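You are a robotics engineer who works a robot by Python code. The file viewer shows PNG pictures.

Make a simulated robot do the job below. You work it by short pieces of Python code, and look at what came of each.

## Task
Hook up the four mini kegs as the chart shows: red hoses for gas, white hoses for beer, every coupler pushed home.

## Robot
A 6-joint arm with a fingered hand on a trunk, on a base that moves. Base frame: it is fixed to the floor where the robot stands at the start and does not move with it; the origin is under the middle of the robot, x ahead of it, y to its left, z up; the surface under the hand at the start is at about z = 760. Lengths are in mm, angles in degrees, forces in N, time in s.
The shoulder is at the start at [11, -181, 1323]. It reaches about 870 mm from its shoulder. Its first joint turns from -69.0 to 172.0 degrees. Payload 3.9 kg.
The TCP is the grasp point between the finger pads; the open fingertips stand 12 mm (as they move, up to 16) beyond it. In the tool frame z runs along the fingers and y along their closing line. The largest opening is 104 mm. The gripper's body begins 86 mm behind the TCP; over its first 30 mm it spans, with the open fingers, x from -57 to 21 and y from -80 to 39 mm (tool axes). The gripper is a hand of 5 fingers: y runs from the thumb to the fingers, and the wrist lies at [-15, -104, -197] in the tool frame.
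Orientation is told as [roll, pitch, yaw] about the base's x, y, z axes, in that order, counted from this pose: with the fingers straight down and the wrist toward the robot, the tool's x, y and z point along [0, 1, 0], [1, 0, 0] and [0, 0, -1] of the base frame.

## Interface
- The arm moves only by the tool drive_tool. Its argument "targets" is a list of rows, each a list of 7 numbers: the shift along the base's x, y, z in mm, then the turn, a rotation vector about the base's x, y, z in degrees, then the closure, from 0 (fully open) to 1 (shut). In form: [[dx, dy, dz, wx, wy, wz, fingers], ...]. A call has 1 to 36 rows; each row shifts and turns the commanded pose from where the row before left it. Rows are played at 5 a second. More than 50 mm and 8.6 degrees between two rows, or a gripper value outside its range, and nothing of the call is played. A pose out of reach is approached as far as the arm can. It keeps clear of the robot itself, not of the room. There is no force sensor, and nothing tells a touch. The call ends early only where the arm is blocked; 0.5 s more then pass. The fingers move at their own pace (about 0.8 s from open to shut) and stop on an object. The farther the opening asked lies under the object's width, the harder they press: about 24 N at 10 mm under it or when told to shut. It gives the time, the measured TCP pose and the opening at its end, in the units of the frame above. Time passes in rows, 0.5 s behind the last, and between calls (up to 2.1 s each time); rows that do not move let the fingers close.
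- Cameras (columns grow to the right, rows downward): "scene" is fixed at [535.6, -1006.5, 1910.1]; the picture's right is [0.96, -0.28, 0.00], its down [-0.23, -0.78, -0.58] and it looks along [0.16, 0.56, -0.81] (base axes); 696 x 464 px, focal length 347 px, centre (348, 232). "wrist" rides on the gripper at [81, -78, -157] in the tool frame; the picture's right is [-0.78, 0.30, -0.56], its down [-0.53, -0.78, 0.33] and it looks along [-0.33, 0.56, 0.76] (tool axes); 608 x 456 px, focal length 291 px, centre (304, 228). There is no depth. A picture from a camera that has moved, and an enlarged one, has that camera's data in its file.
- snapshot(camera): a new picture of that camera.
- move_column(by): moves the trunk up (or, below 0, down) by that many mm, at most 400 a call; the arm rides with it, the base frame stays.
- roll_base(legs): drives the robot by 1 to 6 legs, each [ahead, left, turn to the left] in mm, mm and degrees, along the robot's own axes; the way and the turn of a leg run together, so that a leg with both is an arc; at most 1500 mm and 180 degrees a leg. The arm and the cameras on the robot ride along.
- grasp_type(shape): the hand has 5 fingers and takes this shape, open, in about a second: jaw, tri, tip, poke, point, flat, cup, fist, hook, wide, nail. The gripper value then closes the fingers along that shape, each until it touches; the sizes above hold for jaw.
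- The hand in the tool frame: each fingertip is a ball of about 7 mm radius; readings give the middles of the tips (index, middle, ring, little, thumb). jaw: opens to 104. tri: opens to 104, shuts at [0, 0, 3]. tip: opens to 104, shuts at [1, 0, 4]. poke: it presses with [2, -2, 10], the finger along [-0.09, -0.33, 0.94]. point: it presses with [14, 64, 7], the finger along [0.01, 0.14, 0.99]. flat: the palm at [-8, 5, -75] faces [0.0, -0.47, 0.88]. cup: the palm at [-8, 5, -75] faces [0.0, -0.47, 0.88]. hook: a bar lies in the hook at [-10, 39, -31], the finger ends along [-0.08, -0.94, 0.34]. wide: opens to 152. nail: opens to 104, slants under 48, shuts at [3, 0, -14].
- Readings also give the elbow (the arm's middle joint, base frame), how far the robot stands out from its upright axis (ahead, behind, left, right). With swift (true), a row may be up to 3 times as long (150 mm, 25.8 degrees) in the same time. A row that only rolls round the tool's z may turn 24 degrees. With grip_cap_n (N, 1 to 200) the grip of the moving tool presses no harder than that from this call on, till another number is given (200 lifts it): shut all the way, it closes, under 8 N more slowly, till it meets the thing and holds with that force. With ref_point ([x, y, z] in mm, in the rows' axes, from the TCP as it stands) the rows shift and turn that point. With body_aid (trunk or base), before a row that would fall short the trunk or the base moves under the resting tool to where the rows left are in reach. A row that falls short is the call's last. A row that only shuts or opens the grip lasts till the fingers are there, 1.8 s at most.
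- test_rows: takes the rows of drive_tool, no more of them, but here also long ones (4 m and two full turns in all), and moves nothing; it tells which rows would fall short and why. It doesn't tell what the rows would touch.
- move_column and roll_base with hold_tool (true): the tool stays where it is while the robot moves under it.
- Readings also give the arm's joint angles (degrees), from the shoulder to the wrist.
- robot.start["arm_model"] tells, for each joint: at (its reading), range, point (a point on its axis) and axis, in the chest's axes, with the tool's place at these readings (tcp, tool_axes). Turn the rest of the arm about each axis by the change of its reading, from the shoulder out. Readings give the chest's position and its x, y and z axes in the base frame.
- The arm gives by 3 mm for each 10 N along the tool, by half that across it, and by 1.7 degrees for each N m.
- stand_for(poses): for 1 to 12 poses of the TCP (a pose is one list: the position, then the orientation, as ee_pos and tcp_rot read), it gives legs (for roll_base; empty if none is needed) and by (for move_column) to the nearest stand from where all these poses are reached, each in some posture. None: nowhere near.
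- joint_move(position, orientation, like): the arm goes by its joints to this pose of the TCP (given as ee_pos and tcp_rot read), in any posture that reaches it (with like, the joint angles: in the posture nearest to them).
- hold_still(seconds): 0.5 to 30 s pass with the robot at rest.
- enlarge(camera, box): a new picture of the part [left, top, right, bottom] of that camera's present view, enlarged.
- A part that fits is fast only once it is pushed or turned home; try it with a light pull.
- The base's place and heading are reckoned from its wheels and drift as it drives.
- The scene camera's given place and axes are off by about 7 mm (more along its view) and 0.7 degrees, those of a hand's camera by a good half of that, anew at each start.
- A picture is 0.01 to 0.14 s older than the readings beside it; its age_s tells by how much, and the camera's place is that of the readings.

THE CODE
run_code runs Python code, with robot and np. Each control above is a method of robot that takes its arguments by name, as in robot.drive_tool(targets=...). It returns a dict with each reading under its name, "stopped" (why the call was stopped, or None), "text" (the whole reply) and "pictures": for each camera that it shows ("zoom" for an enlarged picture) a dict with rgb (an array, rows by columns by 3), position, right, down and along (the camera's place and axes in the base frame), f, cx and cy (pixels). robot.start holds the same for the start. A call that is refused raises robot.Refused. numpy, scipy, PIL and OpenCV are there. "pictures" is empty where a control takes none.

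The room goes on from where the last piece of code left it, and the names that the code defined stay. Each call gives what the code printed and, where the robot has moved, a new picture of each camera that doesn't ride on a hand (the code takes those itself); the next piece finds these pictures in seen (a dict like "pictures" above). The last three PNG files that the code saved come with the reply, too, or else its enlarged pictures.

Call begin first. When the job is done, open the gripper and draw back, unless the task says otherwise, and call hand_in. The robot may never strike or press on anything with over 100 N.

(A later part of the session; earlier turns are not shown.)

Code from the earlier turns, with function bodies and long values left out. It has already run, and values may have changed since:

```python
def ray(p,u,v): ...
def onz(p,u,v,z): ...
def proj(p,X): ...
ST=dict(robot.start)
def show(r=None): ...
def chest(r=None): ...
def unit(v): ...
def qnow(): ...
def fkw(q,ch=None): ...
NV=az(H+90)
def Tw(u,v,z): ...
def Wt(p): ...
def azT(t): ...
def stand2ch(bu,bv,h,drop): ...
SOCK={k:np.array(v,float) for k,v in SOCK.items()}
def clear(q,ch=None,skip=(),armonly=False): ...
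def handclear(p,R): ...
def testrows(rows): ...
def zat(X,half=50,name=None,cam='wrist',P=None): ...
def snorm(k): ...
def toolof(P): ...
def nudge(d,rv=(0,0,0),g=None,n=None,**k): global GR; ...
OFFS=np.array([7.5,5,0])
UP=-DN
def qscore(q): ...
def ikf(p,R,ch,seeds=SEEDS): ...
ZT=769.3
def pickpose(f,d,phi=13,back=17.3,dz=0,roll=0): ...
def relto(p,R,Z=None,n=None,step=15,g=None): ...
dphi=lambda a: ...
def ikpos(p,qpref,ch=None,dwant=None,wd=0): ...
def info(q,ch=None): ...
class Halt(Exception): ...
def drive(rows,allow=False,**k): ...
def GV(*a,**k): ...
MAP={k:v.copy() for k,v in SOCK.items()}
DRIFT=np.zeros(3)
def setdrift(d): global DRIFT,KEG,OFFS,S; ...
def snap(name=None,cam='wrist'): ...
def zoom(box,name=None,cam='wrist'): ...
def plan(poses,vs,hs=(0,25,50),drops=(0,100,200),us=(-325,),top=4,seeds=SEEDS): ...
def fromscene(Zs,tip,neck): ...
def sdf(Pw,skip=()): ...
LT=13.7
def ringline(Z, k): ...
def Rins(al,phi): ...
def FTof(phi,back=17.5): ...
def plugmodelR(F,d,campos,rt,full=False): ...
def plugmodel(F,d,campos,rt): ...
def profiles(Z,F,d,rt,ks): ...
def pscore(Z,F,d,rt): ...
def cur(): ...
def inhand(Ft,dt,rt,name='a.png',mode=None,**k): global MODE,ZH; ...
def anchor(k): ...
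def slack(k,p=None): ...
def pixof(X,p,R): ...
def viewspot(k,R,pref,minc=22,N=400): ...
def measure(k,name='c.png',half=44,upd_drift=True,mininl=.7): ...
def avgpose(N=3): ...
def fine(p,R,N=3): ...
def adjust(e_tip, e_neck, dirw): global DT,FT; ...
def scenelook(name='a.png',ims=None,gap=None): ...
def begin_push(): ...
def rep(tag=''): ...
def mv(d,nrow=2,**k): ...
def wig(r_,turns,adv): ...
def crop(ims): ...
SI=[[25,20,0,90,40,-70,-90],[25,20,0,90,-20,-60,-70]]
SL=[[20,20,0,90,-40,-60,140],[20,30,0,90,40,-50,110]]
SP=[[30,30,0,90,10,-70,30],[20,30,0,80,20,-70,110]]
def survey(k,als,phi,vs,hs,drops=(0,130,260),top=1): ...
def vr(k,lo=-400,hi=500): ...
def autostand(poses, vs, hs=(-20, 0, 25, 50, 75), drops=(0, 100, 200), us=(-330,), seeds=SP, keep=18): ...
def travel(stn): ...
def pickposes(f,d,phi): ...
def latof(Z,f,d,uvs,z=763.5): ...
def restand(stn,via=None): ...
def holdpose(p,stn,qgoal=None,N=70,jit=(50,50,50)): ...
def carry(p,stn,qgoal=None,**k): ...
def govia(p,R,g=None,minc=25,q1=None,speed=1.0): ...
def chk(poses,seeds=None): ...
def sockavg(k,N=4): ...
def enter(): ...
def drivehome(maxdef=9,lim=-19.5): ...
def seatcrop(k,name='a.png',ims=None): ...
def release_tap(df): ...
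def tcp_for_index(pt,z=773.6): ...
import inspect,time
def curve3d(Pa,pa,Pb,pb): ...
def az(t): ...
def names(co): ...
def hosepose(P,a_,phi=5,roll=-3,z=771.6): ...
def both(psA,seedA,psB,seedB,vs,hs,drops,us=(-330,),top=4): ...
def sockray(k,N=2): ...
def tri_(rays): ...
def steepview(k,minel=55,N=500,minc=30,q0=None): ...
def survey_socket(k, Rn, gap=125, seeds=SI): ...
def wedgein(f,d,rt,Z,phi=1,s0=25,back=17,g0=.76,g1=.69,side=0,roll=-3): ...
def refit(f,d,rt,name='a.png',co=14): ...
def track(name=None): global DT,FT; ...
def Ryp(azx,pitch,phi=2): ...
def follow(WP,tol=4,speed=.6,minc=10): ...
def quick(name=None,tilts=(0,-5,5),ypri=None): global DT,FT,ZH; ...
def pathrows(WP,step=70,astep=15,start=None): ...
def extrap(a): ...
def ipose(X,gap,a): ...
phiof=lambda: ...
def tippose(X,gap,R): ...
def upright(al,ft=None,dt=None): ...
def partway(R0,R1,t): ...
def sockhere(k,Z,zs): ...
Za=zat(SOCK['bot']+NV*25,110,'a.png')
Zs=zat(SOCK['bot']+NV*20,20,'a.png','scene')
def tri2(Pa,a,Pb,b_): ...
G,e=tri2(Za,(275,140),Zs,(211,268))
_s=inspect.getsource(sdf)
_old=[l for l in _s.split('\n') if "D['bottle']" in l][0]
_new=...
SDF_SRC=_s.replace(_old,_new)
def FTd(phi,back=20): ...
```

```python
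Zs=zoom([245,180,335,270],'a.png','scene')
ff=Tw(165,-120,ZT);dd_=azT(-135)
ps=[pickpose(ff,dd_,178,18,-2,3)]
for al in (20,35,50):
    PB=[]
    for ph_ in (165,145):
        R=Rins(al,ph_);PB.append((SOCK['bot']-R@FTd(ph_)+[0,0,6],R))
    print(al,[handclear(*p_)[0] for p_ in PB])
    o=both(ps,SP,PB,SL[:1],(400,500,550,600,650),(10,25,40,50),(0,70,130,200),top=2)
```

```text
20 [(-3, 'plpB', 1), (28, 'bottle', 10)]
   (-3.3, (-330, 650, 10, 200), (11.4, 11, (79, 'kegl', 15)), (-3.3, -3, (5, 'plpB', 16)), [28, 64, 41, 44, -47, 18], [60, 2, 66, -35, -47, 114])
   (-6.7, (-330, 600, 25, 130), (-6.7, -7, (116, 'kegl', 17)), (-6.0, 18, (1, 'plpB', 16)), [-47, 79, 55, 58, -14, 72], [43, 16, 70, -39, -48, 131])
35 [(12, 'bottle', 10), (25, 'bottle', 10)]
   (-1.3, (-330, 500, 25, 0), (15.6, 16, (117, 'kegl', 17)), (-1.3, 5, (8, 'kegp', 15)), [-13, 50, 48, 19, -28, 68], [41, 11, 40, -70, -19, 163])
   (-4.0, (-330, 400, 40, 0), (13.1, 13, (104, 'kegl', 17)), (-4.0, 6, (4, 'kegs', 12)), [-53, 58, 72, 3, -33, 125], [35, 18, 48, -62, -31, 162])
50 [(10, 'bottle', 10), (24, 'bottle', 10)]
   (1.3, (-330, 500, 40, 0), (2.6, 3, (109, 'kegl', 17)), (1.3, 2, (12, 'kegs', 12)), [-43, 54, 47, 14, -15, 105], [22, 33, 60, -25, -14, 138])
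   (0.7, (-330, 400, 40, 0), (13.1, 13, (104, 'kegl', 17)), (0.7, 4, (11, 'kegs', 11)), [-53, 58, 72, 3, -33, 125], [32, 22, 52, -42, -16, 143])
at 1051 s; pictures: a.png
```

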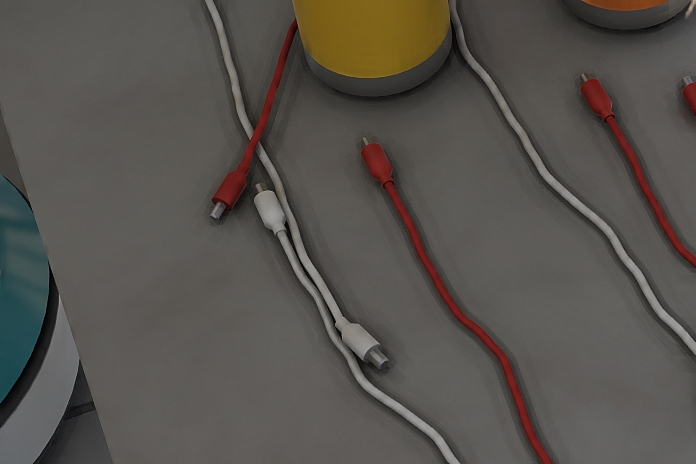

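```python
ff,dd_=fromscene(Zs,(214,218),(246,168));fw2,dw2=fromscene(Zs,(259,184),(280,232))
for ph_ in (5,38):
    for al in (-15,0,15,30):
        R=Rins(al,ph_);p=SOCK['bot']-R@FTd(ph_);q=ikf(p,R,chest(),SI);print(ph_,al,handclear(p,R)[:2],None if q is None else (np.round(q),round(qscore(q)),clear(q,armonly=True)))
for a_ in (190,205,220):
    pp,Rp=pickpose(ff,azT(a_),3,17,-2,-3);q=ikf(pp,Rp,chest(),[[20,40,0,80,70,-90,-80]]);print(a_,handclear(pp,Rp)[:2],None if q is None else (np.round(q),round(qscore(q)),clear(q,armonly=True)))
    o=plan([(pp,Rp)],(100,200,300,400),(0,20,40),(50,130,200),(-330,),2,[[20,40,0,80,70,-90,-80]])
```

```text
scene plug [ 135.7 -115.8  769.3] -134.9 55
scene plug [ 169.6 -120.5  769.3] 90.7 54
5 -15 [(0, 'bottle', 15), (19, 'plpB', 1)] (array([ 53.,  -7.,   0.,  50.,  -9., -15., -82.]), -14, (8, 'kegs', 11))
5 0 [(3, 'bottle', 9), (54, 'plpB', 2)] (array([  53.,    1.,    0.,   60.,   40.,  -30., -123.]), -3, (4, 'kegs', 9))
5 15 [(4, 'bottle', 9), (41, 'plIN', 7)] (array([  58.,    9.,    0.,   51.,   70.,  -44., -147.]), 9, (43, 'kegs', 9))
5 30 [(11, 'bottle', 9), (27, 'man', 12)] None
38 -15 [(23, 'bottle', 9), (54, 'plpB', 12)] (array([ 70.,  -3.,   0.,  40.,   7., -47., -74.]), -9, (83, 'kegs', 9))
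38 0 [(23, 'bottle', 9), (76, 'plIN', 8)] (array([ 73.,   2.,   0.,  37.,  29., -53., -96.]), -2, (102, 'kegs', 9))
38 15 [(23, 'bottle', 9), (72, 'plIN', 8)] None
38 30 [(25, 'bottle', 9), (70, 'plIN', 7)] None
190 [(31, 'table', 8), (70, 'kegl', 6)] None
   (26.5, 27, (124, 'kegl', 16), (-330, 200, 20, 130), [[3, 62, 84, 103, -86, -87]])
   (25.4, 25, (129, 'kegl', 16), (-330, 100, 20, 130), [[7, 51, 96, 91, -88, -73]])
205 [(31, 'table', 8), (68, 'kegl', 6)] None
   (21.9, 22, (94, 'kegl', 15), (-330, 100, 40, 50), [[-24, 68, 84, 116, -66, -101]])
   (18.6, 19, (81, 'kegl', 15), (-330, 200, 40, 50), [[-28, 71, 68, 126, -73, -119]])
220 [(31, 'table', 8), (66, 'kegl', 4)] None
   (28.3, 28, (66, 'kegl', 15), (-330, 100, 40, 50), [[-15, 62, 82, 104, -82, -106]])
   (22.8, 23, (52, 'kegl', 15), (-330, 200, 40, 50), [[-20, 67, 68, 113, -84, -123]])
at 1051 s; pictures: none, as the robot has not moved
```

```python
PB=[]
for ph_,al in ((5,15),(38,10),(38,-5)):
    R=Rins(al,ph_);PB.append((SOCK['bot']-R@FTd(ph_)+[0,0,4],R))
SY=[[20,40,0,80,70,-90,-80]]
for P_ in ((150,100),(200,150),(130,170)):
    ps=[(Tw(*P_,775),Ryp(185,0,3))];print(P_,handclear(*ps[0])[:2])
    o=both(ps,SY,PB,SI[:1],(400,450,500,550,600),(15,25,35,45),(70,130,200),top=3)
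```

```text
(150, 100) [(30, 'kegl', 1), (37, 'table', 8)]
   (19.1, (-330, 500, 25, 70), (23.3, 27, (45, 'kegl', 17)), (19.1, 19, (44, 'kegs', 9)), [-2, 63, 61, 105, -84, -104], [47, 28, 59, 87, -46, -149])
   (14.1, (-330, 450, 25, 70), (21.3, 26, (42, 'kegl', 17)), (14.1, 14, (45, 'kegs', 9)), [-7, 64, 73, 106, -77, -95], [49, 22, 59, 80, -44, -147])
   (13.2, (-330, 500, 35, 70), (13.2, 13, (32, 'kegl', 15)), (24.5, 24, (47, 'kegs', 18)), [-32, 77, 58, 139, -69, -117], [33, 44, 70, 99, -37, -144])
(200, 150) [(6, 'kegl', 0), (37, 'table', 8)]
   (0.0, (-330, 450, 35, 70), (0.0, 20, (10, 'kegl', 17)), (24.2, 24, (47, 'kegs', 7)), [-16, 70, 70, 118, -68, -96], [36, 37, 71, 87, -36, -138])
   (-0.7, (-330, 500, 25, 70), (-0.7, 23, (9, 'kegl', 16)), (19.1, 19, (44, 'kegs', 9)), [15, 54, 56, 89, -90, -99], [47, 28, 59, 87, -46, -149])
   (-0.7, (-330, 550, 25, 130), (-0.7, 21, (9, 'kegl', 16)), (2.0, 30, (13, 'kegs', 9)), [11, 65, 58, 101, -92, -100], [47, 37, 69, 88, -49, -138])
(130, 170) [(37, 'table', 8), (65, 'kegl', 0)]
   (19.1, (-330, 500, 25, 70), (22.3, 22, (58, 'kegl', 17)), (19.1, 19, (44, 'kegs', 9)), [-16, 68, 82, 110, -69, -92], [47, 28, 59, 87, -46, -149])
   (15.4, (-330, 550, 25, 70), (21.8, 22, (60, 'kegl', 17)), (15.4, 15, (46, 'kegs', 9)), [-14, 68, 71, 113, -74, -101], [46, 34, 57, 95, -49, -153])
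   (14.1, (-330, 450, 25, 70), (25.7, 26, (56, 'kegl', 17)), (14.1, 14, (45, 'kegs', 9)), [-14, 64, 90, 103, -67, -83], [49, 22, 59, 80, -44, -147])
at 1051 s; pictures: none, as the robot has not moved
```

```python
travel((-330,110,40,50))
pp,Rp=pickpose(ff,dd_,3,17,-2,-3);q1=ikf(pp+[0,0,65]-dd_*10,Rp,chest(),SY);print(info(q1))
GV(*fkw(q1),q1=q1,g=.76)
ff,dd_,Z=refit(ff,dd_,4.0,'a.png',co=16);Z2=snap('b.png')
for P_,a_ in (((110,-110),200),((105,-40),185),((120,50),185),((140,120),185)):
    q=ikf(Tw(*P_,778),Ryp(a_,0,3),chest(),SY);print(P_,None if q is None else info(q))
```

```text
stand (-330, 395, 19.1, 0.0) None
t 1056.8 pos [655.8, 306.2, 1338.9] rot [18.4, -42.7, -2.8] gap 29.8 q [46.3, 28.0, 0.0, 104.9, 8.6, -71.0, 28.8] base [-84.8, 386.5, 27.3] stop None
stand (-331, 111, 40.1, 0.0) None
stand (-331, 111, 40.1, 50.0) None
q[-23, 77, 0, 89, 118, -78, -108] T[155, -97, 836] det -0.40 d[-60, -56, -58] z[-7, 0, -100] cl(56, 'kegl', 4)
t 1066.7 pos [403.2, 241.4, 903.2] rot [-10.3, -14.0, 123.5] gap 23.3 q [-3.2, 47.3, 0.0, 118.8, 85.2, -67.0, -59.0] base [-45.6, 105.5, 48.2] stop None
t 1069.1 pos [463.9, -29.7, 834.7] rot [3.0, -2.9, 143.5] gap 23.3 q [-23.0, 77.5, 0.0, 90.7, 117.7, -76.9, -107.0] base [-45.6, 105.5, 48.2] stop None
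plug [ 146.2 -124.9  769.2] -134.3 score 0.61 tool [ 23.2 -18.8  66. ]
(110, -110) q[-50, 89, 0, 93, 144, -41, -111] T[110, -110, 778] det -0.16 d[-77, -28, -58] z[-5, -2, -100] cl(40, 'table', 8)
(105, -40) q[-48, 85, 0, 107, 125, -24, -79] T[105, -40, 778] det -0.09 d[-81, -7, -58] z[-5, 0, -100] cl(40, 'table', 8)
(120, 50) q[-22, 53, 0, 110, 78, -55, -50] T[120, 50, 778] det -0.48 d[-81, -7, -58] z[-5, 0, -100] cl(40, 'table', 8)
(140, 120) q[-6, 35, 0, 105, 64, -72, -49] T[140, 120, 778] det -0.81 d[-81, -7, -58] z[-5, 0, -100] cl(40, 'table', 8)
at 1069 s; pictures: scene, a.png, b.png
```

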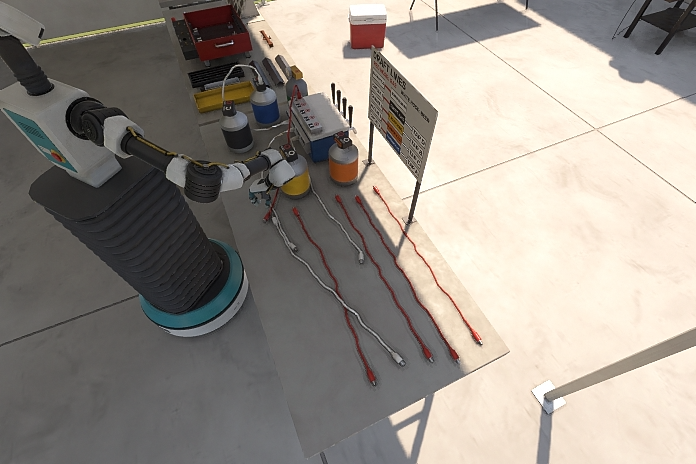

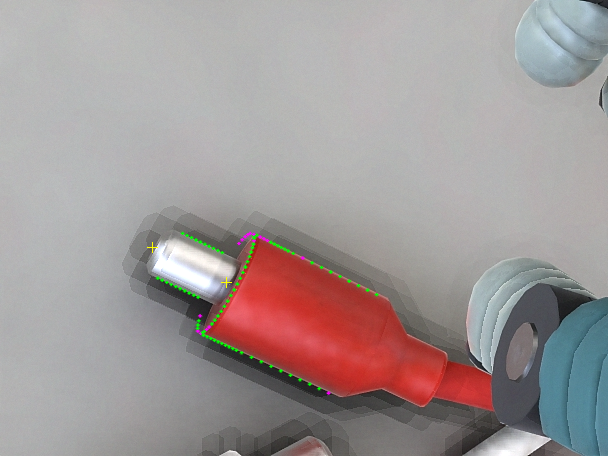

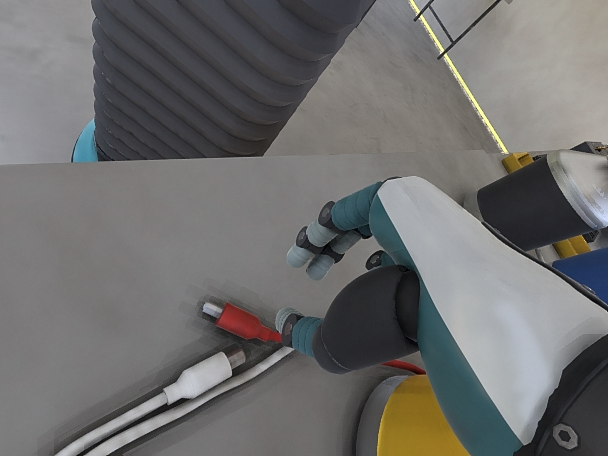

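```python
latof(Z2,ff,dd_,[(240,347),(246,358),(222,352),(200,362),(180,374)],769)
DP=[(Tw(140,-70,778),Ryp(218,0,3)),(Tw(135,0,778),Ryp(205,0,3)),(Tw(135,60,778),Ryp(192,0,3)),(Tw(140,120,776),Ryp(185,0,3))]
chk(DP)
for s_ in (-25,17):
    pp,Rp=pickpose(ff,dd_,3,s_,-2,-3);print(info(ikf(pp,Rp,chest(),[qnow()])))
```

```text
s -24.1 left 15.6
s -31.5 left 20.7
s -13.1 left 23.4
s -1.8 left 34.4
s 6.7 left 44.9
   (array([-19.,  64.,   0.,  91., 102., -75., -97.]), 26, (63, 'kegl', 15), [(40, 'table', 8), (54, 'kegl', 1)])
   (array([-17.,  57.,   0., 100.,  93., -68., -77.]), 33, (52, 'kegl', 17), [(34, 'kegl', 1), (40, 'table', 8)])
   (array([-14.,  48.,   0., 105.,  79., -66., -58.]), 33, (44, 'kegl', 17), [(34, 'kegl', 1), (40, 'table', 8)])
   (array([ -6.,  35.,   0., 105.,  64., -72., -49.]), 33, (39, 'kegl', 17), [(38, 'table', 8), (44, 'kegl', 1)])
q[-23, 67, 0, 81, 109, -80, -116] T[129, -143, 771] det -0.59 d[-59, -56, -58] z[-7, 0, -100] cl(31, 'table', 8)
q[-10, 59, 0, 77, 99, -90, -113] T[158, -113, 771] det -0.73 d[-59, -56, -58] z[-7, 0, -100] cl(31, 'table', 8)
at 1069 s; pictures: none, as the robot has not moved
```

```python
wedgein(ff,dd_,4.0,Z,phi=3,s0=14,back=18,g0=.75,g1=.75,side=2)
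ff,dd_,Z=refit(ff,dd_,4.0,'a.png',co=8);Z2=snap('b.png')
```

```text
err [-0.5  1.2  1.4]
plug [ 145.5 -124.8  769.3] -134.6 score 0.65 tool [18.1 -3.6  5.2]
at 1073 s; pictures: scene, a.png, b.png
```

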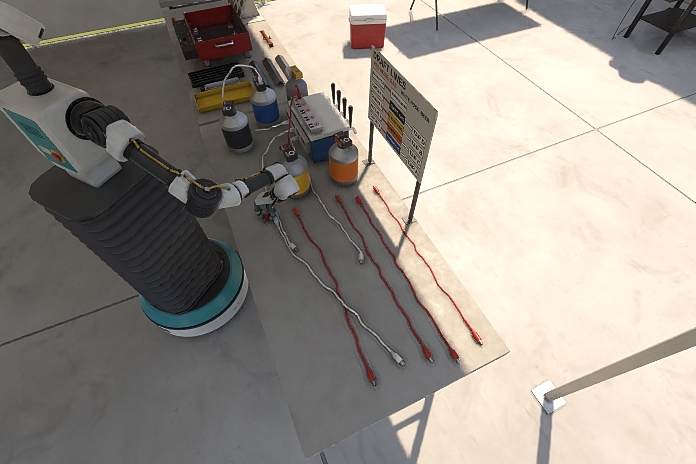

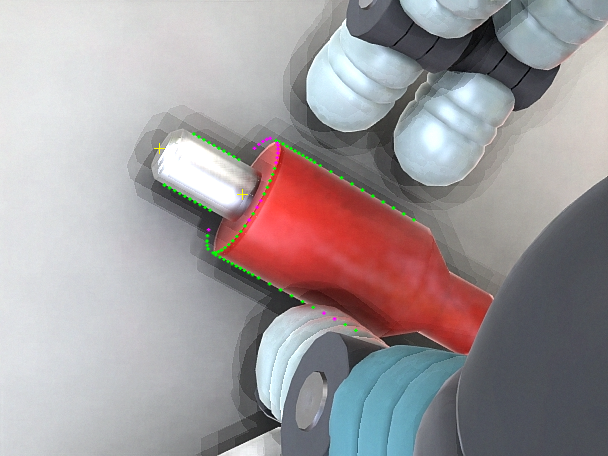

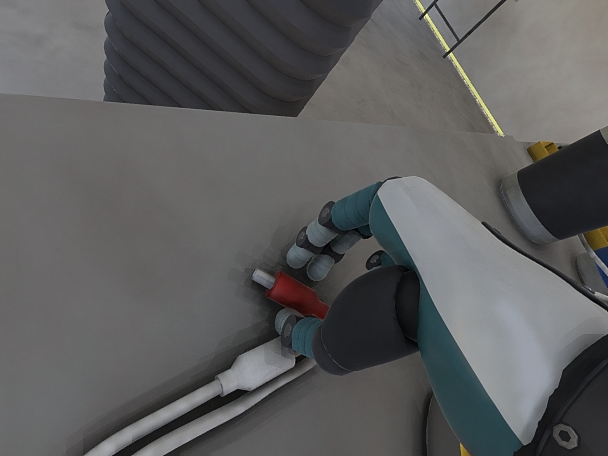

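```python
p,R=cur();nudge(-R[:,1]*[1,1,0]*1+[0,0,-3.5],g=.8,grip_cap_n=12,n=2);nudge([0,0,0],g=1.);print(ST['finger_gap'],cur()[0][2])
nudge(azT(150)*14+[0,0,7],n=2)
RT=4.0;FT,DT=np.array([18,1,4.8]),dphi(3);quick('a.png')
DP=[(Tw(128,-75,780),Ryp(220,0,3)),(Tw(122,-10,780),Ryp(208,0,3)),(Tw(128,60,780),Ryp(194,0,3)),(Tw(135,120,776),Ryp(185,0,3))]
drive(pathrows(DP,step=25,astep=6));show();quick('b.png');Z2=snap('c.png')
```

```text
13.9 772.3
t1076.6 quick F [18.  -0.8  4.9] phi 8.3 yaw -3.2 pinch [0.  0.2 2.2] score 0.67 gap 13.8
t 1079.3 pos [415.6, 181.1, 778.0] rot [2.8, 0.3, 103.3] gap 12.9 q [-6.7, 34.8, 0.0, 106.8, 63.1, -72.4, -47.7] base [-45.6, 105.5, 48.2] stop None
t1079.3 quick F [18.3 -0.8  4.4] phi 3.7 yaw -4.3 pinch [0.  0.5 3.2] score 0.76 gap 12.9
at 1079 s; pictures: scene, a.png, b.png, c.png
```

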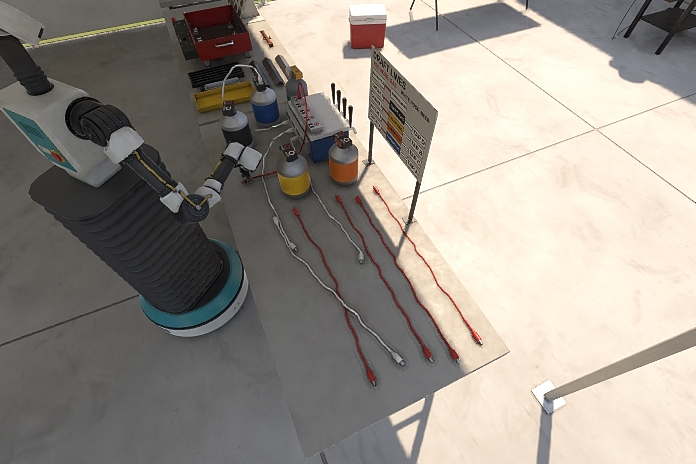

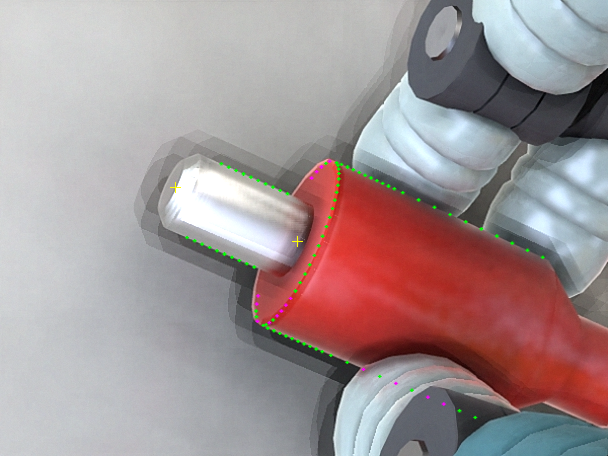

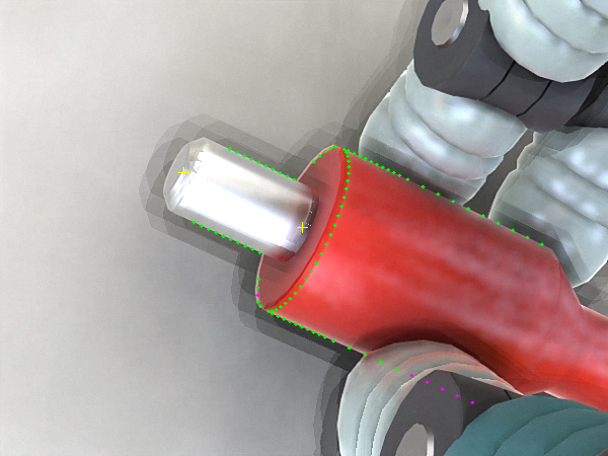

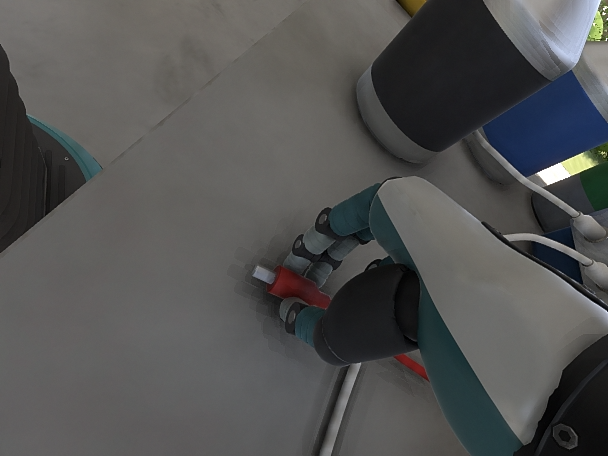

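```python
Zs=zoom([225,65,345,205],'a.png','scene')
```

```text
at 1079 s; pictures: a.png
```

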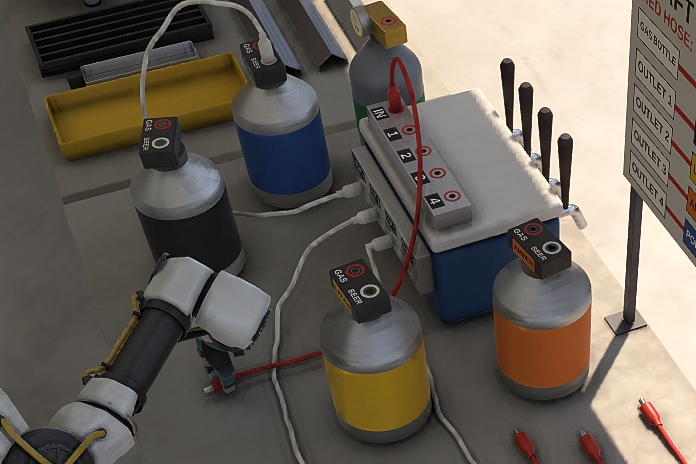

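```python
Rb=Rins(12,5);pb=SOCK['bot']+[0,0,40+LT]-Rb@FTd(5,18)
def mkWP(a1,a2,a3):
    return [(Tw(135,120,776),Ryp(185,0,3)),(Tw(170,200,800),Ryp(a1,5,3)),(Tw(250,250,850),Ryp(a2,35,3)),(Tw(330,300,930),Ryp(a3,65,3)),(Tw(420,390,1040),Ryp(200,82,3)),(pb,Rb)]
for aa in ((200,210,205),(205,220,212)):
    W_=mkWP(*aa);print(aa,[handclear(*w_)[0] for w_ in W_])
    o=both(W_,SY,PB,SI[:1],(400,450,500),(25,32,40),(70,110,150),top=0)
    for o_ in o[:3]: print(o_[:4])
    ch=stand2ch(*o[0][1]);q=SY[0]
    for p,R in W_: q=ikf(p,R,ch,[q]);print('   ',np.round(q),round(qscore(q)),clear(q,ch))
```

```text
(200, 210, 205) [(38, 'table', 8), (48, 'kegl', 0), (54, 'kegl', 0), (66, 'kegs', 15), (79, 'plpB', 15), (54, 'bottle', 15)]
(19.1, (-330, 500, 25, 70), (20.7, 23, (41, 'kegl', 17)), (19.1, 19, (44, 'kegs', 9)))
(14.1, (-330, 450, 25, 70), (19.3, 23, (39, 'kegl', 17)), (14.1, 14, (45, 'kegs', 9)))
(7.6, (-330, 400, 32, 70), (7.6, 8, (38, 'kegl', 17)), (19.5, 19, (49, 'kegs', 9)))
    [ -12.   67.    0.   70.  112.  -76. -100.] 23 (38, 'table', 8)
    [ -0.  60.   0.  80.  98. -85. -99.] 28 (41, 'kegl', 34)
    [   1.   64.    0.   82.  110.  -70. -123.] 26 (43, 'kegl', 34)
    [   2.   65.    0.   84.  128.  -48. -145.] 23 (64, 'kegl', 34)
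    [  23.   49.    0.   87.  103.  -44. -135.] 32 (79, 'plpB', 15)
    [  46.   28.    0.   69.   76.  -44. -134.] 32 (51, 'kegs', 26)
(205, 220, 212) [(38, 'table', 8), (45, 'kegl', 0), (39, 'kegl', 0), (54, 'kegl', 0), (79, 'plpB', 15), (54, 'bottle', 15)]
(10.7, (-330, 500, 25, 70), (10.7, 19, (26, 'kegl', 17)), (19.1, 19, (44, 'kegs', 9)))
(10.0, (-330, 450, 25, 70), (10.0, 23, (25, 'kegl', 17)), (14.1, 14, (45, 'kegs', 9)))
(7.6, (-330, 400, 32, 70), (7.6, 8, (24, 'kegl', 17)), (19.5, 19, (49, 'kegs', 9)))
    [ -12.   67.    0.   70.  112.  -76. -100.] 23 (38, 'table', 8)
    [   3.   58.    0.   78.   95.  -90. -103.] 23 (36, 'kegl', 34)
    [  10.   58.    0.   75.  105.  -85. -131.] 28 (26, 'kegl', 34)
    [   9.   62.    0.   77.  125.  -62. -149.] 19 (43, 'kegl', 34)
    [  23.   49.    0.   87.  103.  -44. -135.] 32 (79, 'plpB', 15)
    [  46.   28.    0.   69.   76.  -44. -134.] 32 (51, 'kegs', 26)
at 1079 s; pictures: none, as the robot has not moved
```

```python
p,R=cur();f=p+R@FT;d=R@DT
nudge([0,0,-5],n=1);nudge([0,0,0],g=.72);nudge([0,0,60],n=3)
travel((-330,500,25,70));dr0=DRIFT.copy()
Rb=Rins(10,25);FT,DT=FTof(2,20),dphi(2)
def survey_socket(k,Rn,phi,gap=90,seeds=SI):
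    R=Rn;pf=lambda:SOCK[k]+snorm(k)*(gap+LT)-R@FTof(phi,20)
    q=ikf(pf(),R,chest(),seeds);GV(pf(),R,q1=q,g=.76);measure(k,'c.png',mininl=.6);rays=sockray(k)
    q2=steepview(k,q0=q,minel=55)
    if q2 is None: q2=steepview(k,q0=q,minel=45)
    if q2 is None: X=np.mean([r[2] for r in rays],0);print('one view only')
    else:
        GV(*fkw(q2),q1=q2);rays+=sockray(k);X=tri_(rays)
    d_=X-MAP[k];print('vs map',d_);d_[2]=0;setdrift(d_);return X
XB=survey_socket('bot',Rb,25)
```

```text
stand (-331, 111, 40.1, 0.0) None
t 1088.1 pos [674.0, 290.7, 1336.6] rot [18.6, -42.3, 18.2] gap 28.8 q [45.8, 29.1, 0.0, 105.4, 9.6, -71.2, 29.5] base [-45.6, 105.5, 48.2] stop None
stand (-330, 513, 25.8, 1.0) None
stand (-330, 513, 25.8, 70.0) None
t 1097.9 pos [740.5, 585.3, 1142.4] rot [-65.0, -0.2, 108.2] gap 26.4 q [60.4, 26.5, 0.0, 64.9, 55.6, -65.4, -107.6] base [-101.4, 503.3, 33.9] stop None
socket bot [ 740.1  598.5 1019.4] vs map [-3.9 10.2  1.9] z-based [-1.6 12.4  0. ] inl 0.99 elev 31
t 1100.2 pos [749.8, 658.6, 1161.5] rot [-75.1, 35.0, 121.1] gap 26.4 q [72.7, 15.1, 0.0, 49.2, 37.0, -69.9, -144.2] base [-101.4, 503.3, 33.9] stop None
tri [ 741.   599.3 1018.1] res [0.2, 0.2, 0.5, 0.3] ring3d [array([-1.6, -1.4,  1.4]), array([-1.2, -1. ,  0.8]), array([ 0.5, -0.2, -0.4]), array([ 0.5,  1. , -1.1])]
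vs map [-8.8 14.6  0.5]
at 1101 s; pictures: scene, c.png
```

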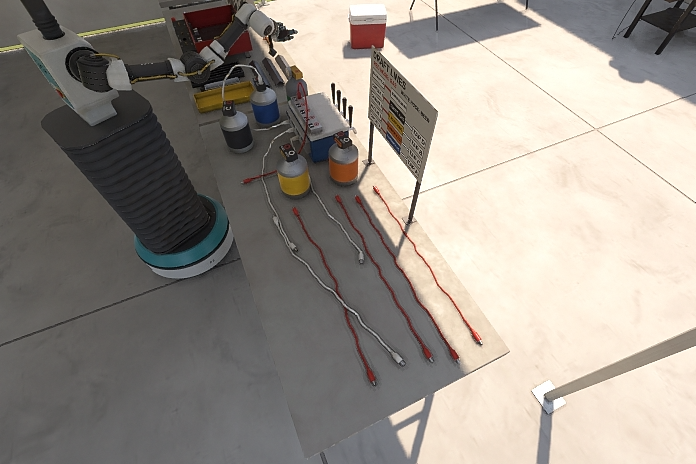

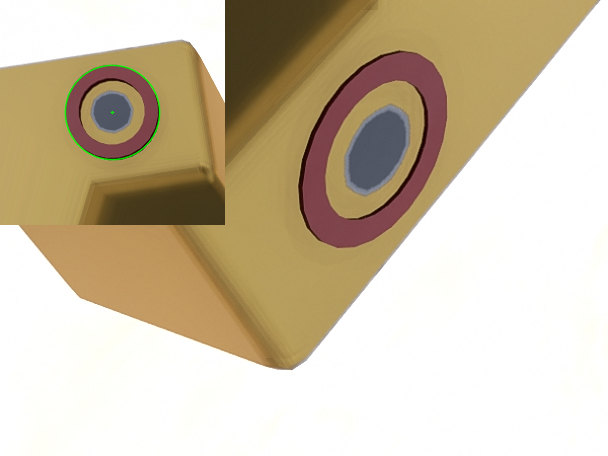

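```python
q1=ikpos(Tw(300,250,1170),np.array([25,45,0,95,80,-70,-100.]));print(info(q1));GV(*fkw(q1),q1=q1)
Zs=zat(Tw(130,120,770),20,'c.png','scene')
f=np.r_[(f+DRIFT-dr0)[:2],ZT];d=unit([d[0],d[1],0])
pp,Rp=pickpose(f,d,4,17,-2,-3);q1=ikf(pp+[0,0,60]-d*10,Rp,chest(),SY);print(info(q1))
GV(*fkw(q1),q1=q1,g=.72)
f,d,Z=refit(f,d,4.0,'a.png',co=18)
```

```text
q[38, 77, 0, 89, 107, -93, -88] T[300, 250, 1170] det -0.38 d[-75, -34, -57] z[53, 13, -84] cl(236, 'kegs', 9)
t 1103.9 pos [558.5, 330.2, 1171.5] rot [-32.9, 5.0, 119.0] gap 26.4 q [37.5, 77.2, 0.0, 90.5, 107.2, -92.1, -87.0] base [-101.4, 503.3, 33.9] stop None
q[-13, 75, 0, 71, 121, -81, -102] T[143, 133, 831] det -0.46 d[-99, -17, 3] z[-8, 4, -100] cl(53, 'kegl', 2)
t 1106.9 pos [422.2, 196.4, 829.1] rot [4.2, -3.0, 108.2] gap 30.3 q [-11.2, 74.1, 0.0, 71.7, 118.9, -81.8, -100.6] base [-101.4, 503.3, 33.9] stop None
plug [114.3 138.1 769.2] -175.0 score 0.7 tool [25.1  4.6 64. ]
at 1107 s; pictures: scene, c.png, a.png
```

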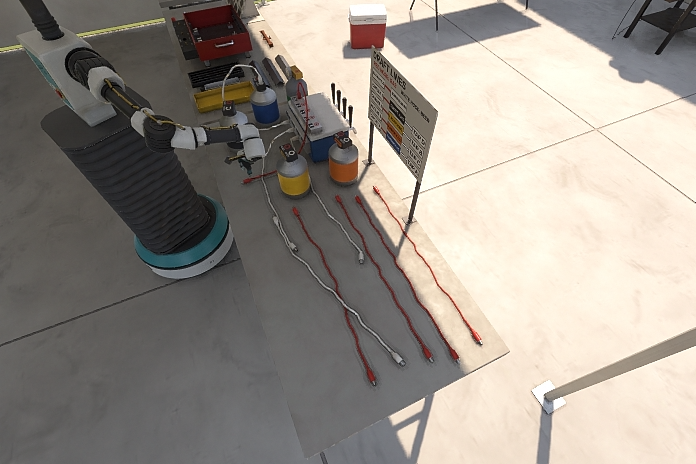

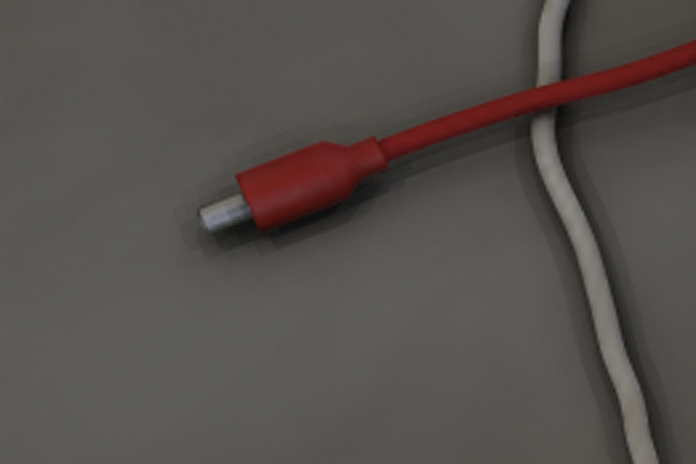

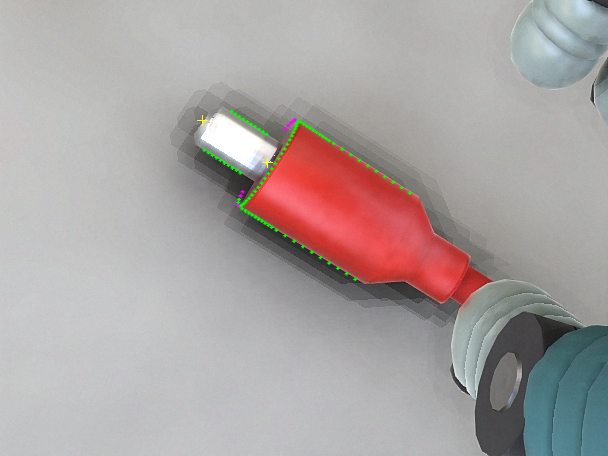

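```python
def lowerI(f,d,rt,Z,back=17.5,phi=4,g=.73,side=0,roll=-3):
    global FT,DT,RT
    RT=rt;pp,Rp=pickpose(f,d,phi,back,-2.5,roll);sh=unit([Rp[0,1],Rp[1,1],0])*side
    relto(pp+sh+[0,0,22],Rp,Z,g=g);relto(pp+sh+[0,0,4],Rp,step=9)
    f,d,Z=refit(f,d,rt,'a.png',co=4);pp,Rp=pickpose(f,d,phi,back,-2.5,roll);e=toolof(Z)[0]-pp
    if e[2]>6.8: nudge([0,0,10]);raise Halt(f'descent held up {e}')
    relto(pp+sh,Rp,Z);e=toolof(snap())[0]-pp;print('err',e);FT,DT=np.array([back,1,3.+back*np.sin(np.radians(phi))]),dphi(phi)
    return sh
def closeI(sh=np.zeros(3),cap=12):
    nudge(-sh,g=.8,grip_cap_n=cap,n=1);nudge([0,0,0],g=1.);print('closed',ST['finger_gap'],cur()[0][2])
    if not 9<ST['finger_gap']<19.5: raise Halt('odd grip')
n=UP.copy();FT,DT=np.array([17.5,1,4.2]),dphi(4)
Rb=Rins(12,8);WP=[(Tw(168,212,803),Ryp(202,5,4)),(Tw(248,265,852),Ryp(213,35,4)),(Tw(330,315,932),Ryp(208,65,4)),(Tw(420,405,1045),Ryp(200,82,4)),(XB+[0,0,35+LT]-Rb@FT,Rb)]
chk(WP)
sh=lowerI(f,d,4.0,Z)
rows=[[0,0,10,0,0,0,1.]]+pathrows(WP,start=(cur()[0]+[0,0,7.5],cur()[1]));print(len(rows),testrows(rows))
```

```text
(array([  1.,  60.,   0.,  79.,  97., -88., -99.]), 25, (38, 'kegl', 17), [(46, 'kegl', 0), (65, 'table', 8)])
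   (array([   4.,   62.,    0.,   80.,  108.,  -75., -123.]), 28, (40, 'kegl', 17), [(53, 'kegl', 0), (54, 'kegs', 14)])
   (array([   6.,   64.,    0.,   82.,  125.,  -54., -144.]), 24, (58, 'kegl', 17), [(69, 'kegl', 0), (69, 'kegs', 15)])
   (array([  24.,   49.,    0.,   87.,  100.,  -45., -131.]), 33, (138, 'kegs', 12), [(77, 'plpB', 15), (83, 'kegp', 15)])
   (array([  48.,   28.,    0.,   67.,   73.,  -46., -132.]), 34, (54, 'kegs', 9), [(52, 'bottle', 15), (87, 'plIN', 7)])
plug [115.5 137.5 769.3] -174.4 score 0.72 tool [16.1  1.5  6.2]
err [ 0.  -0.6  2.9]
14 None
at 1110 s; pictures: scene, a.png
```

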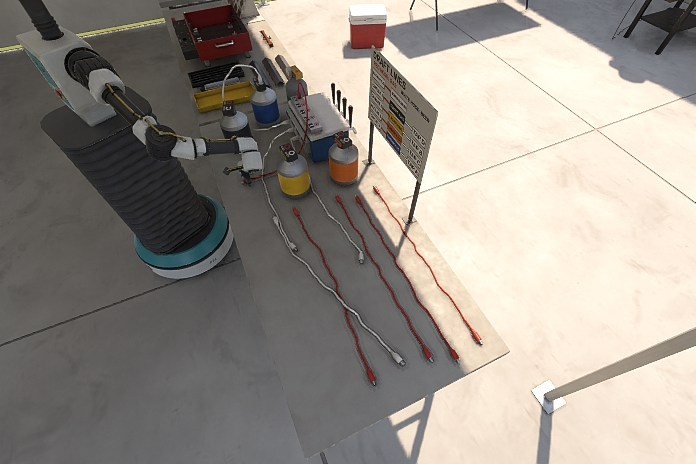

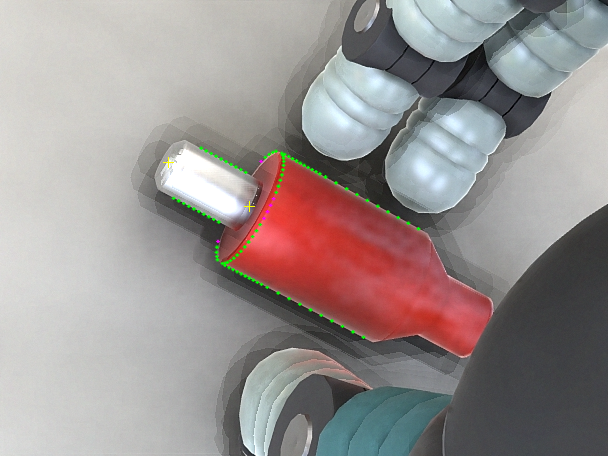

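```python
closeI(cap=12)
drive(rows,swift=True);show()
Zs=zoom([255,50,325,130],'c.png','scene')
quick('a.png')
quick('b.png')
```

```text
closed 18.9 770.2
t 1115.7 pos [737.6, 600.6, 1086.0] rot [-81.7, -0.4, 110.2] gap 0.0 q [47.3, 27.2, 0.0, 68.6, 71.5, -46.5, -129.3] base [-101.4, 503.3, 33.9] stop None
Traceback (most recent call last):
  File "code260", line 4, in <module>
    quick('a.png')
    ~~~~~^^^^^^^^^
Halt: lost
at 1116 s; pictures: scene, c.png
```

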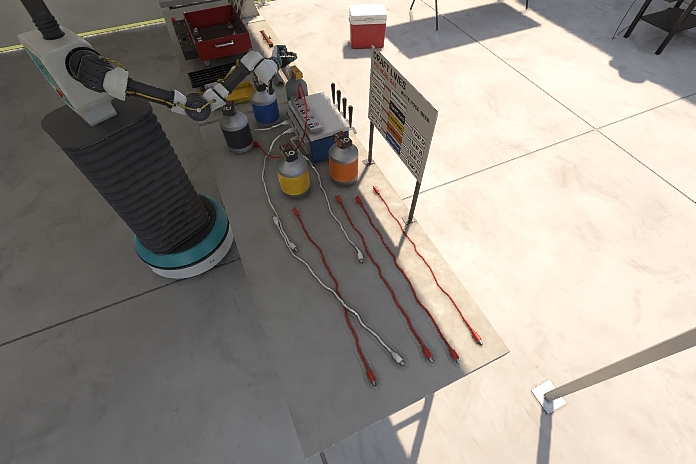

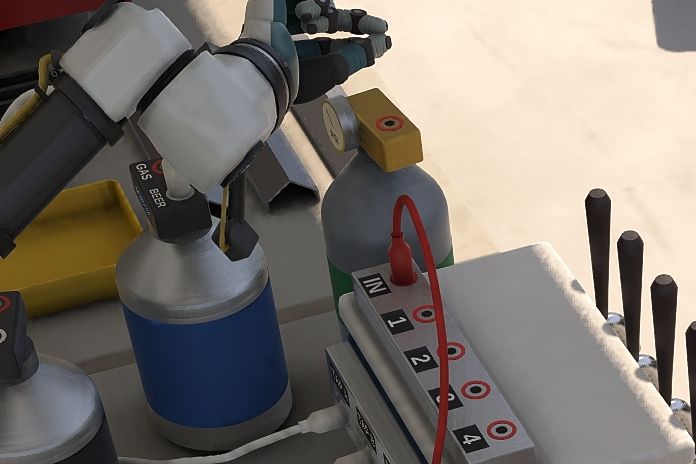

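```python
nudge([0,0,50],g=.72,n=2)
q1=ikpos(Tw(330,260,1100),np.array([25,45,0,95,80,-70,-90.]));print(info(q1));GV(*fkw(q1),q1=q1)
Zs=zat(Tw(260,260,770),35,'b.png','scene');Z=snap('a.png')
```

```text
q[28, 72, 0, 94, 93, -81, -84] T[330, 260, 1100] det -0.39 d[-74, -30, -60] z[58, -2, -82] cl(185, 'kegs', 15)
t 1119.7 pos [590.0, 344.7, 1102.4] rot [-34.1, 11.0, 111.6] gap 28.0 q [29.3, 71.3, 0.0, 94.7, 91.8, -83.0, -83.6] base [-101.4, 503.3, 33.9] stop None
at 1120 s; pictures: scene, b.png, a.png
```

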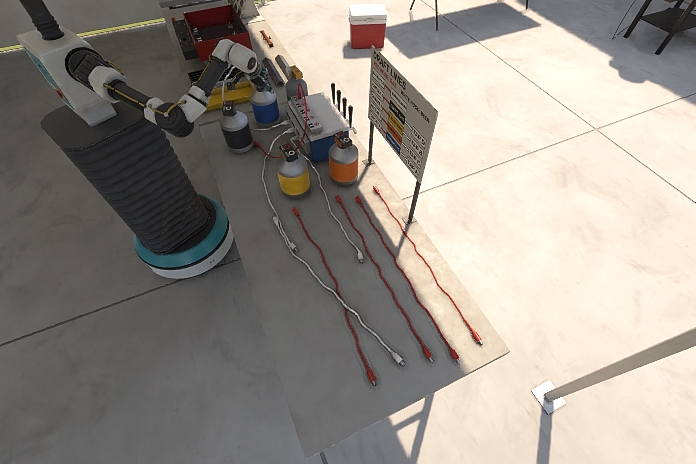

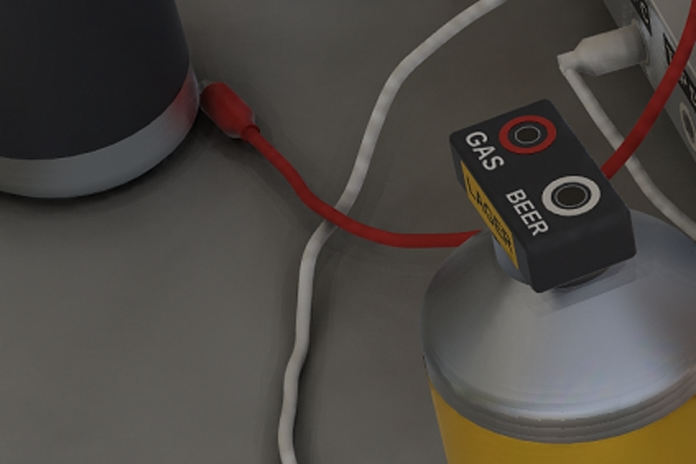

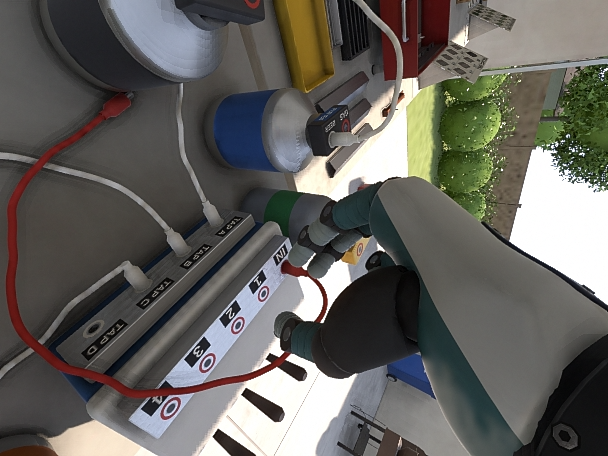

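```python
curve3d(Zs,[(225,108),(255,135),(290,172),(315,203),(350,226),(400,240),(460,239)],Z,[(130,97),(103,117),(70,138),(45,157),(25,182),(13,210),(13,250),(11,285),(15,320),(35,348)])
curve3d(Zs,[(395,80),(370,135),(350,195),(315,245)],Z,[(165,228),(140,205),(100,180),(60,165),(25,158),(0,156)])
```

```text
(225, 108) 0.1 [232.8 394.9 751.8]
(255, 135) 0.1 [239.7 357.1 761.2]
(290, 172) 0.2 [247. 315. 768.]
(315, 203) 0.1 [252.  289.6 766.7]
(350, 226) 0.2 [260.9 252.3 779.1]
(400, 240) 0.1 [277.9 218.7 791.5]
(460, 239) 0.1 [301.8 193.5 803.9]
(395, 80) 0.3 [303.1 285.  828.6]
(370, 135) 0.3 [284.1 276.7 808.1]
(350, 195) 0.2 [266.  263.6 787.6]
(315, 245) 0.0 [239.5 228.6 794.9]
at 1120 s; pictures: none, as the robot has not moved
```

```python
print(Wt(onz(Z,130,97,769)),Wt(onz(Z,103,117,767)),Wt(onz(Z,70,138,765)))
Rh=Ryp(135,0,3);ph=Tw(284,212,794)
chk([(ph+[0,0,50],Rh),(ph,Rh),(Tw(250,160,790),Ryp(140,0,3)),(Tw(200,120,785),Ryp(150,0,3))])
GV(ph+[0,0,45],Rh,g=.66);Za=snap('a.png')
```

```text
[231.4 386.2 769. ] [242.1 342.8 767. ] [250.4 297.5 765. ]
   (array([  2.,  62.,   0.,  82.,  84., -55., -33.]), 28, (41, 'kegl', 17), [(54, 'kegl', 0), (54, 'plC', 16)])
   (array([  6.,  54.,   0.,  74.,  79., -56., -40.]), 36, (28, 'kegl', 17), [(35, 'plC', 16), (38, 'kegl', 0)])
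   (array([ -2.,  62.,   0.,  71.,  97., -54., -54.]), 28, (41, 'kegl', 17), [(19, 'kegl', 1), (52, 'table', 8)])
   (array([-13.,  70.,   0.,  68., 115., -56., -74.]), 20, (59, 'kegl', 17), [(20, 'kegl', 4), (47, 'table', 8)])
t 1122.2 pos [547.0, 294.3, 836.7] rot [3.2, -0.2, 53.2] gap 35.5 q [0.6, 61.9, 0.0, 83.2, 83.7, -54.2, -32.2] base [-101.4, 503.3, 33.9] stop None
at 1122 s; pictures: scene, a.png
```

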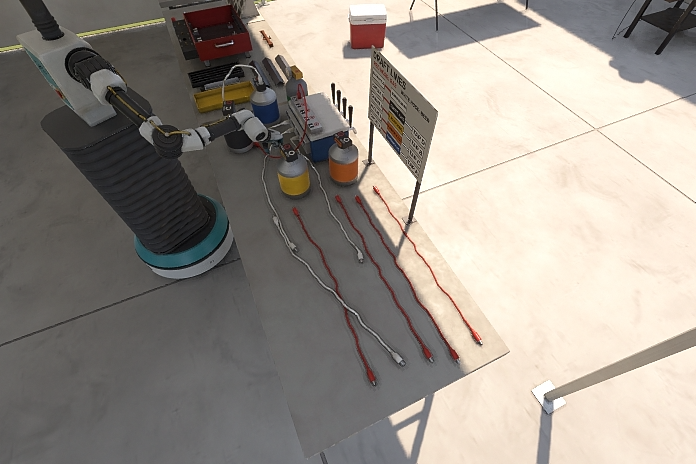

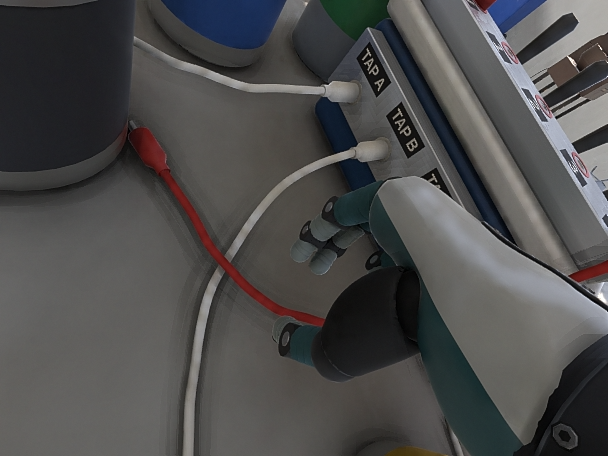

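```python
curve3d(Za,[(222,260),(240,280),(258,297),(280,310),(300,316),(320,322)],Z,[(103,117),(70,138),(45,157),(25,182),(13,210),(13,250),(11,285),(15,320),(35,348)])
curve3d(Za,[(222,260),(240,280),(258,297),(280,310),(300,316),(320,322)],Zs,[(255,135),(290,172),(315,203),(350,226),(400,240),(460,239),(490,234)])
```

```text
(222, 260) 0.2 [257.  255.  789.7]
(240, 280) 0.1 [266.6 237.4 786.4]
(258, 297) 0.3 [278.8 221.2 780.2]
(280, 310) 0.1 [291.5 205.7 783.2]
(300, 316) 0.1 [306.7 195.2 783.4]
(320, 322) 0.1 [321.4 184.3 785.6]
(222, 260) 0.1 [263.4 258.4 772.5]
(240, 280) 0.1 [267.  237.5 785.5]
(258, 297) 0.1 [272.4 220.8 794.1]
(280, 310) 0.2 [282.8 206.4 799.8]
(300, 316) 0.2 [294.8 197.  803.3]
(320, 322) 0.1 [306.1 187.6 808.4]
at 1122 s; pictures: none, as the robot has not moved
```

```python
relto(Tw(285,213,782),Rh,Za,step=12);Z=zat(cur()[0],70,'a.png')
nudge([0,0,0],g=1.,grip_cap_n=10);print(ST['finger_gap'])
drive(pathrows([(Tw(255,175,790),Ryp(138,0,3)),(Tw(205,135,785),Ryp(148,0,3)),(Tw(170,95,782),Ryp(152,0,3))],step=18,astep=5));show()
Z=snap('b.png');Zs=zoom([215,100,325,220],'c.png','scene')
```

```text
0.0
t 1129.2 pos [451.5, 156.2, 780.5] rot [2.5, -0.1, 70.3] gap 0.0 q [-24.9, 76.5, 0.0, 68.4, 131.9, -51.4, -85.5] base [-101.4, 503.3, 33.9] stop None
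at 1129 s; pictures: scene, a.png, b.png, c.png
```

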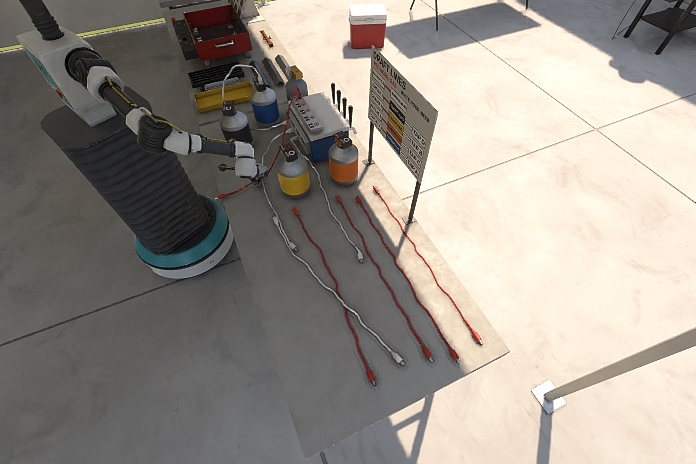

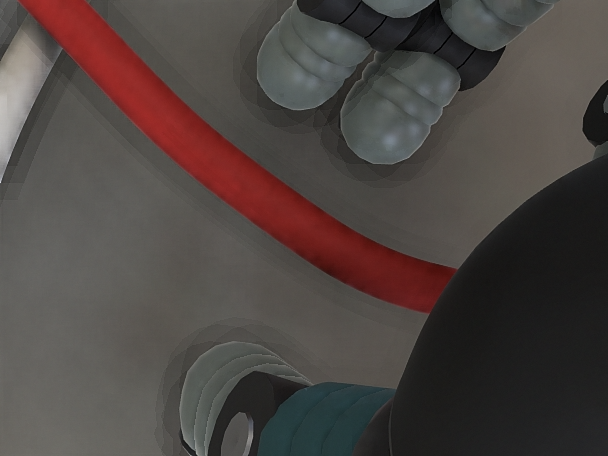

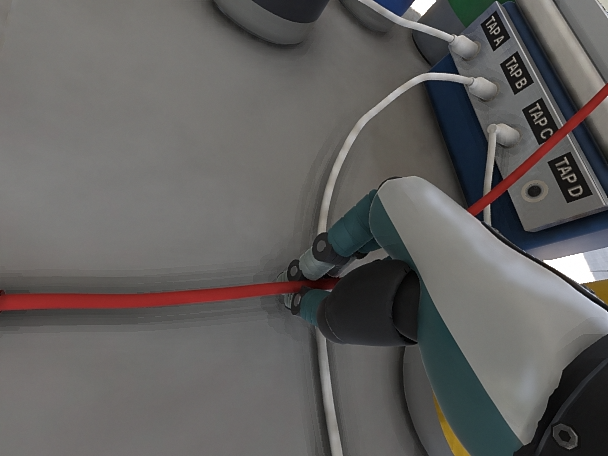

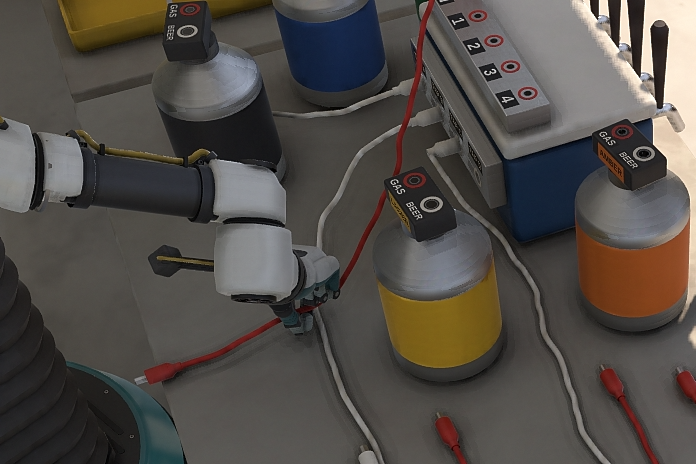

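```python
fromscene(Zs,(137,381),(178,368))
for v_ in (100,150,200,250):
    row=[]
    for u_ in (0,40,80):
        for a_ in (160,185):
            pp,Rp=pickpose(Tw(u_,v_,ZT),azT(a_),4,17,-1,-3);q=ikf(pp,Rp,chest(),SY);q2=ikf(pp+[0,0,45],Rp,chest(),SY)
            row.append((u_,a_,None if q is None or q2 is None else (round(min(qscore(q),qscore(q2))),clear(q,skip=('table',))[0])))
    print(v_,row)
```

```text
scene plug [-21.8 100.7 769.3] 180.0 47
100 [(0, 160, None), (0, 185, None), (40, 160, None), (40, 185, None), (80, 160, None), (80, 185, (0, 70))]
150 [(0, 160, None), (0, 185, None), (40, 160, None), (40, 185, None), (80, 160, None), (80, 185, None)]
200 [(0, 160, None), (0, 185, None), (40, 160, None), (40, 185, None), (80, 160, None), (80, 185, None)]
250 [(0, 160, None), (0, 185, None), (40, 160, None), (40, 185, None), (80, 160, None), (80, 185, (0, 51))]
at 1129 s; pictures: none, as the robot has not moved
```

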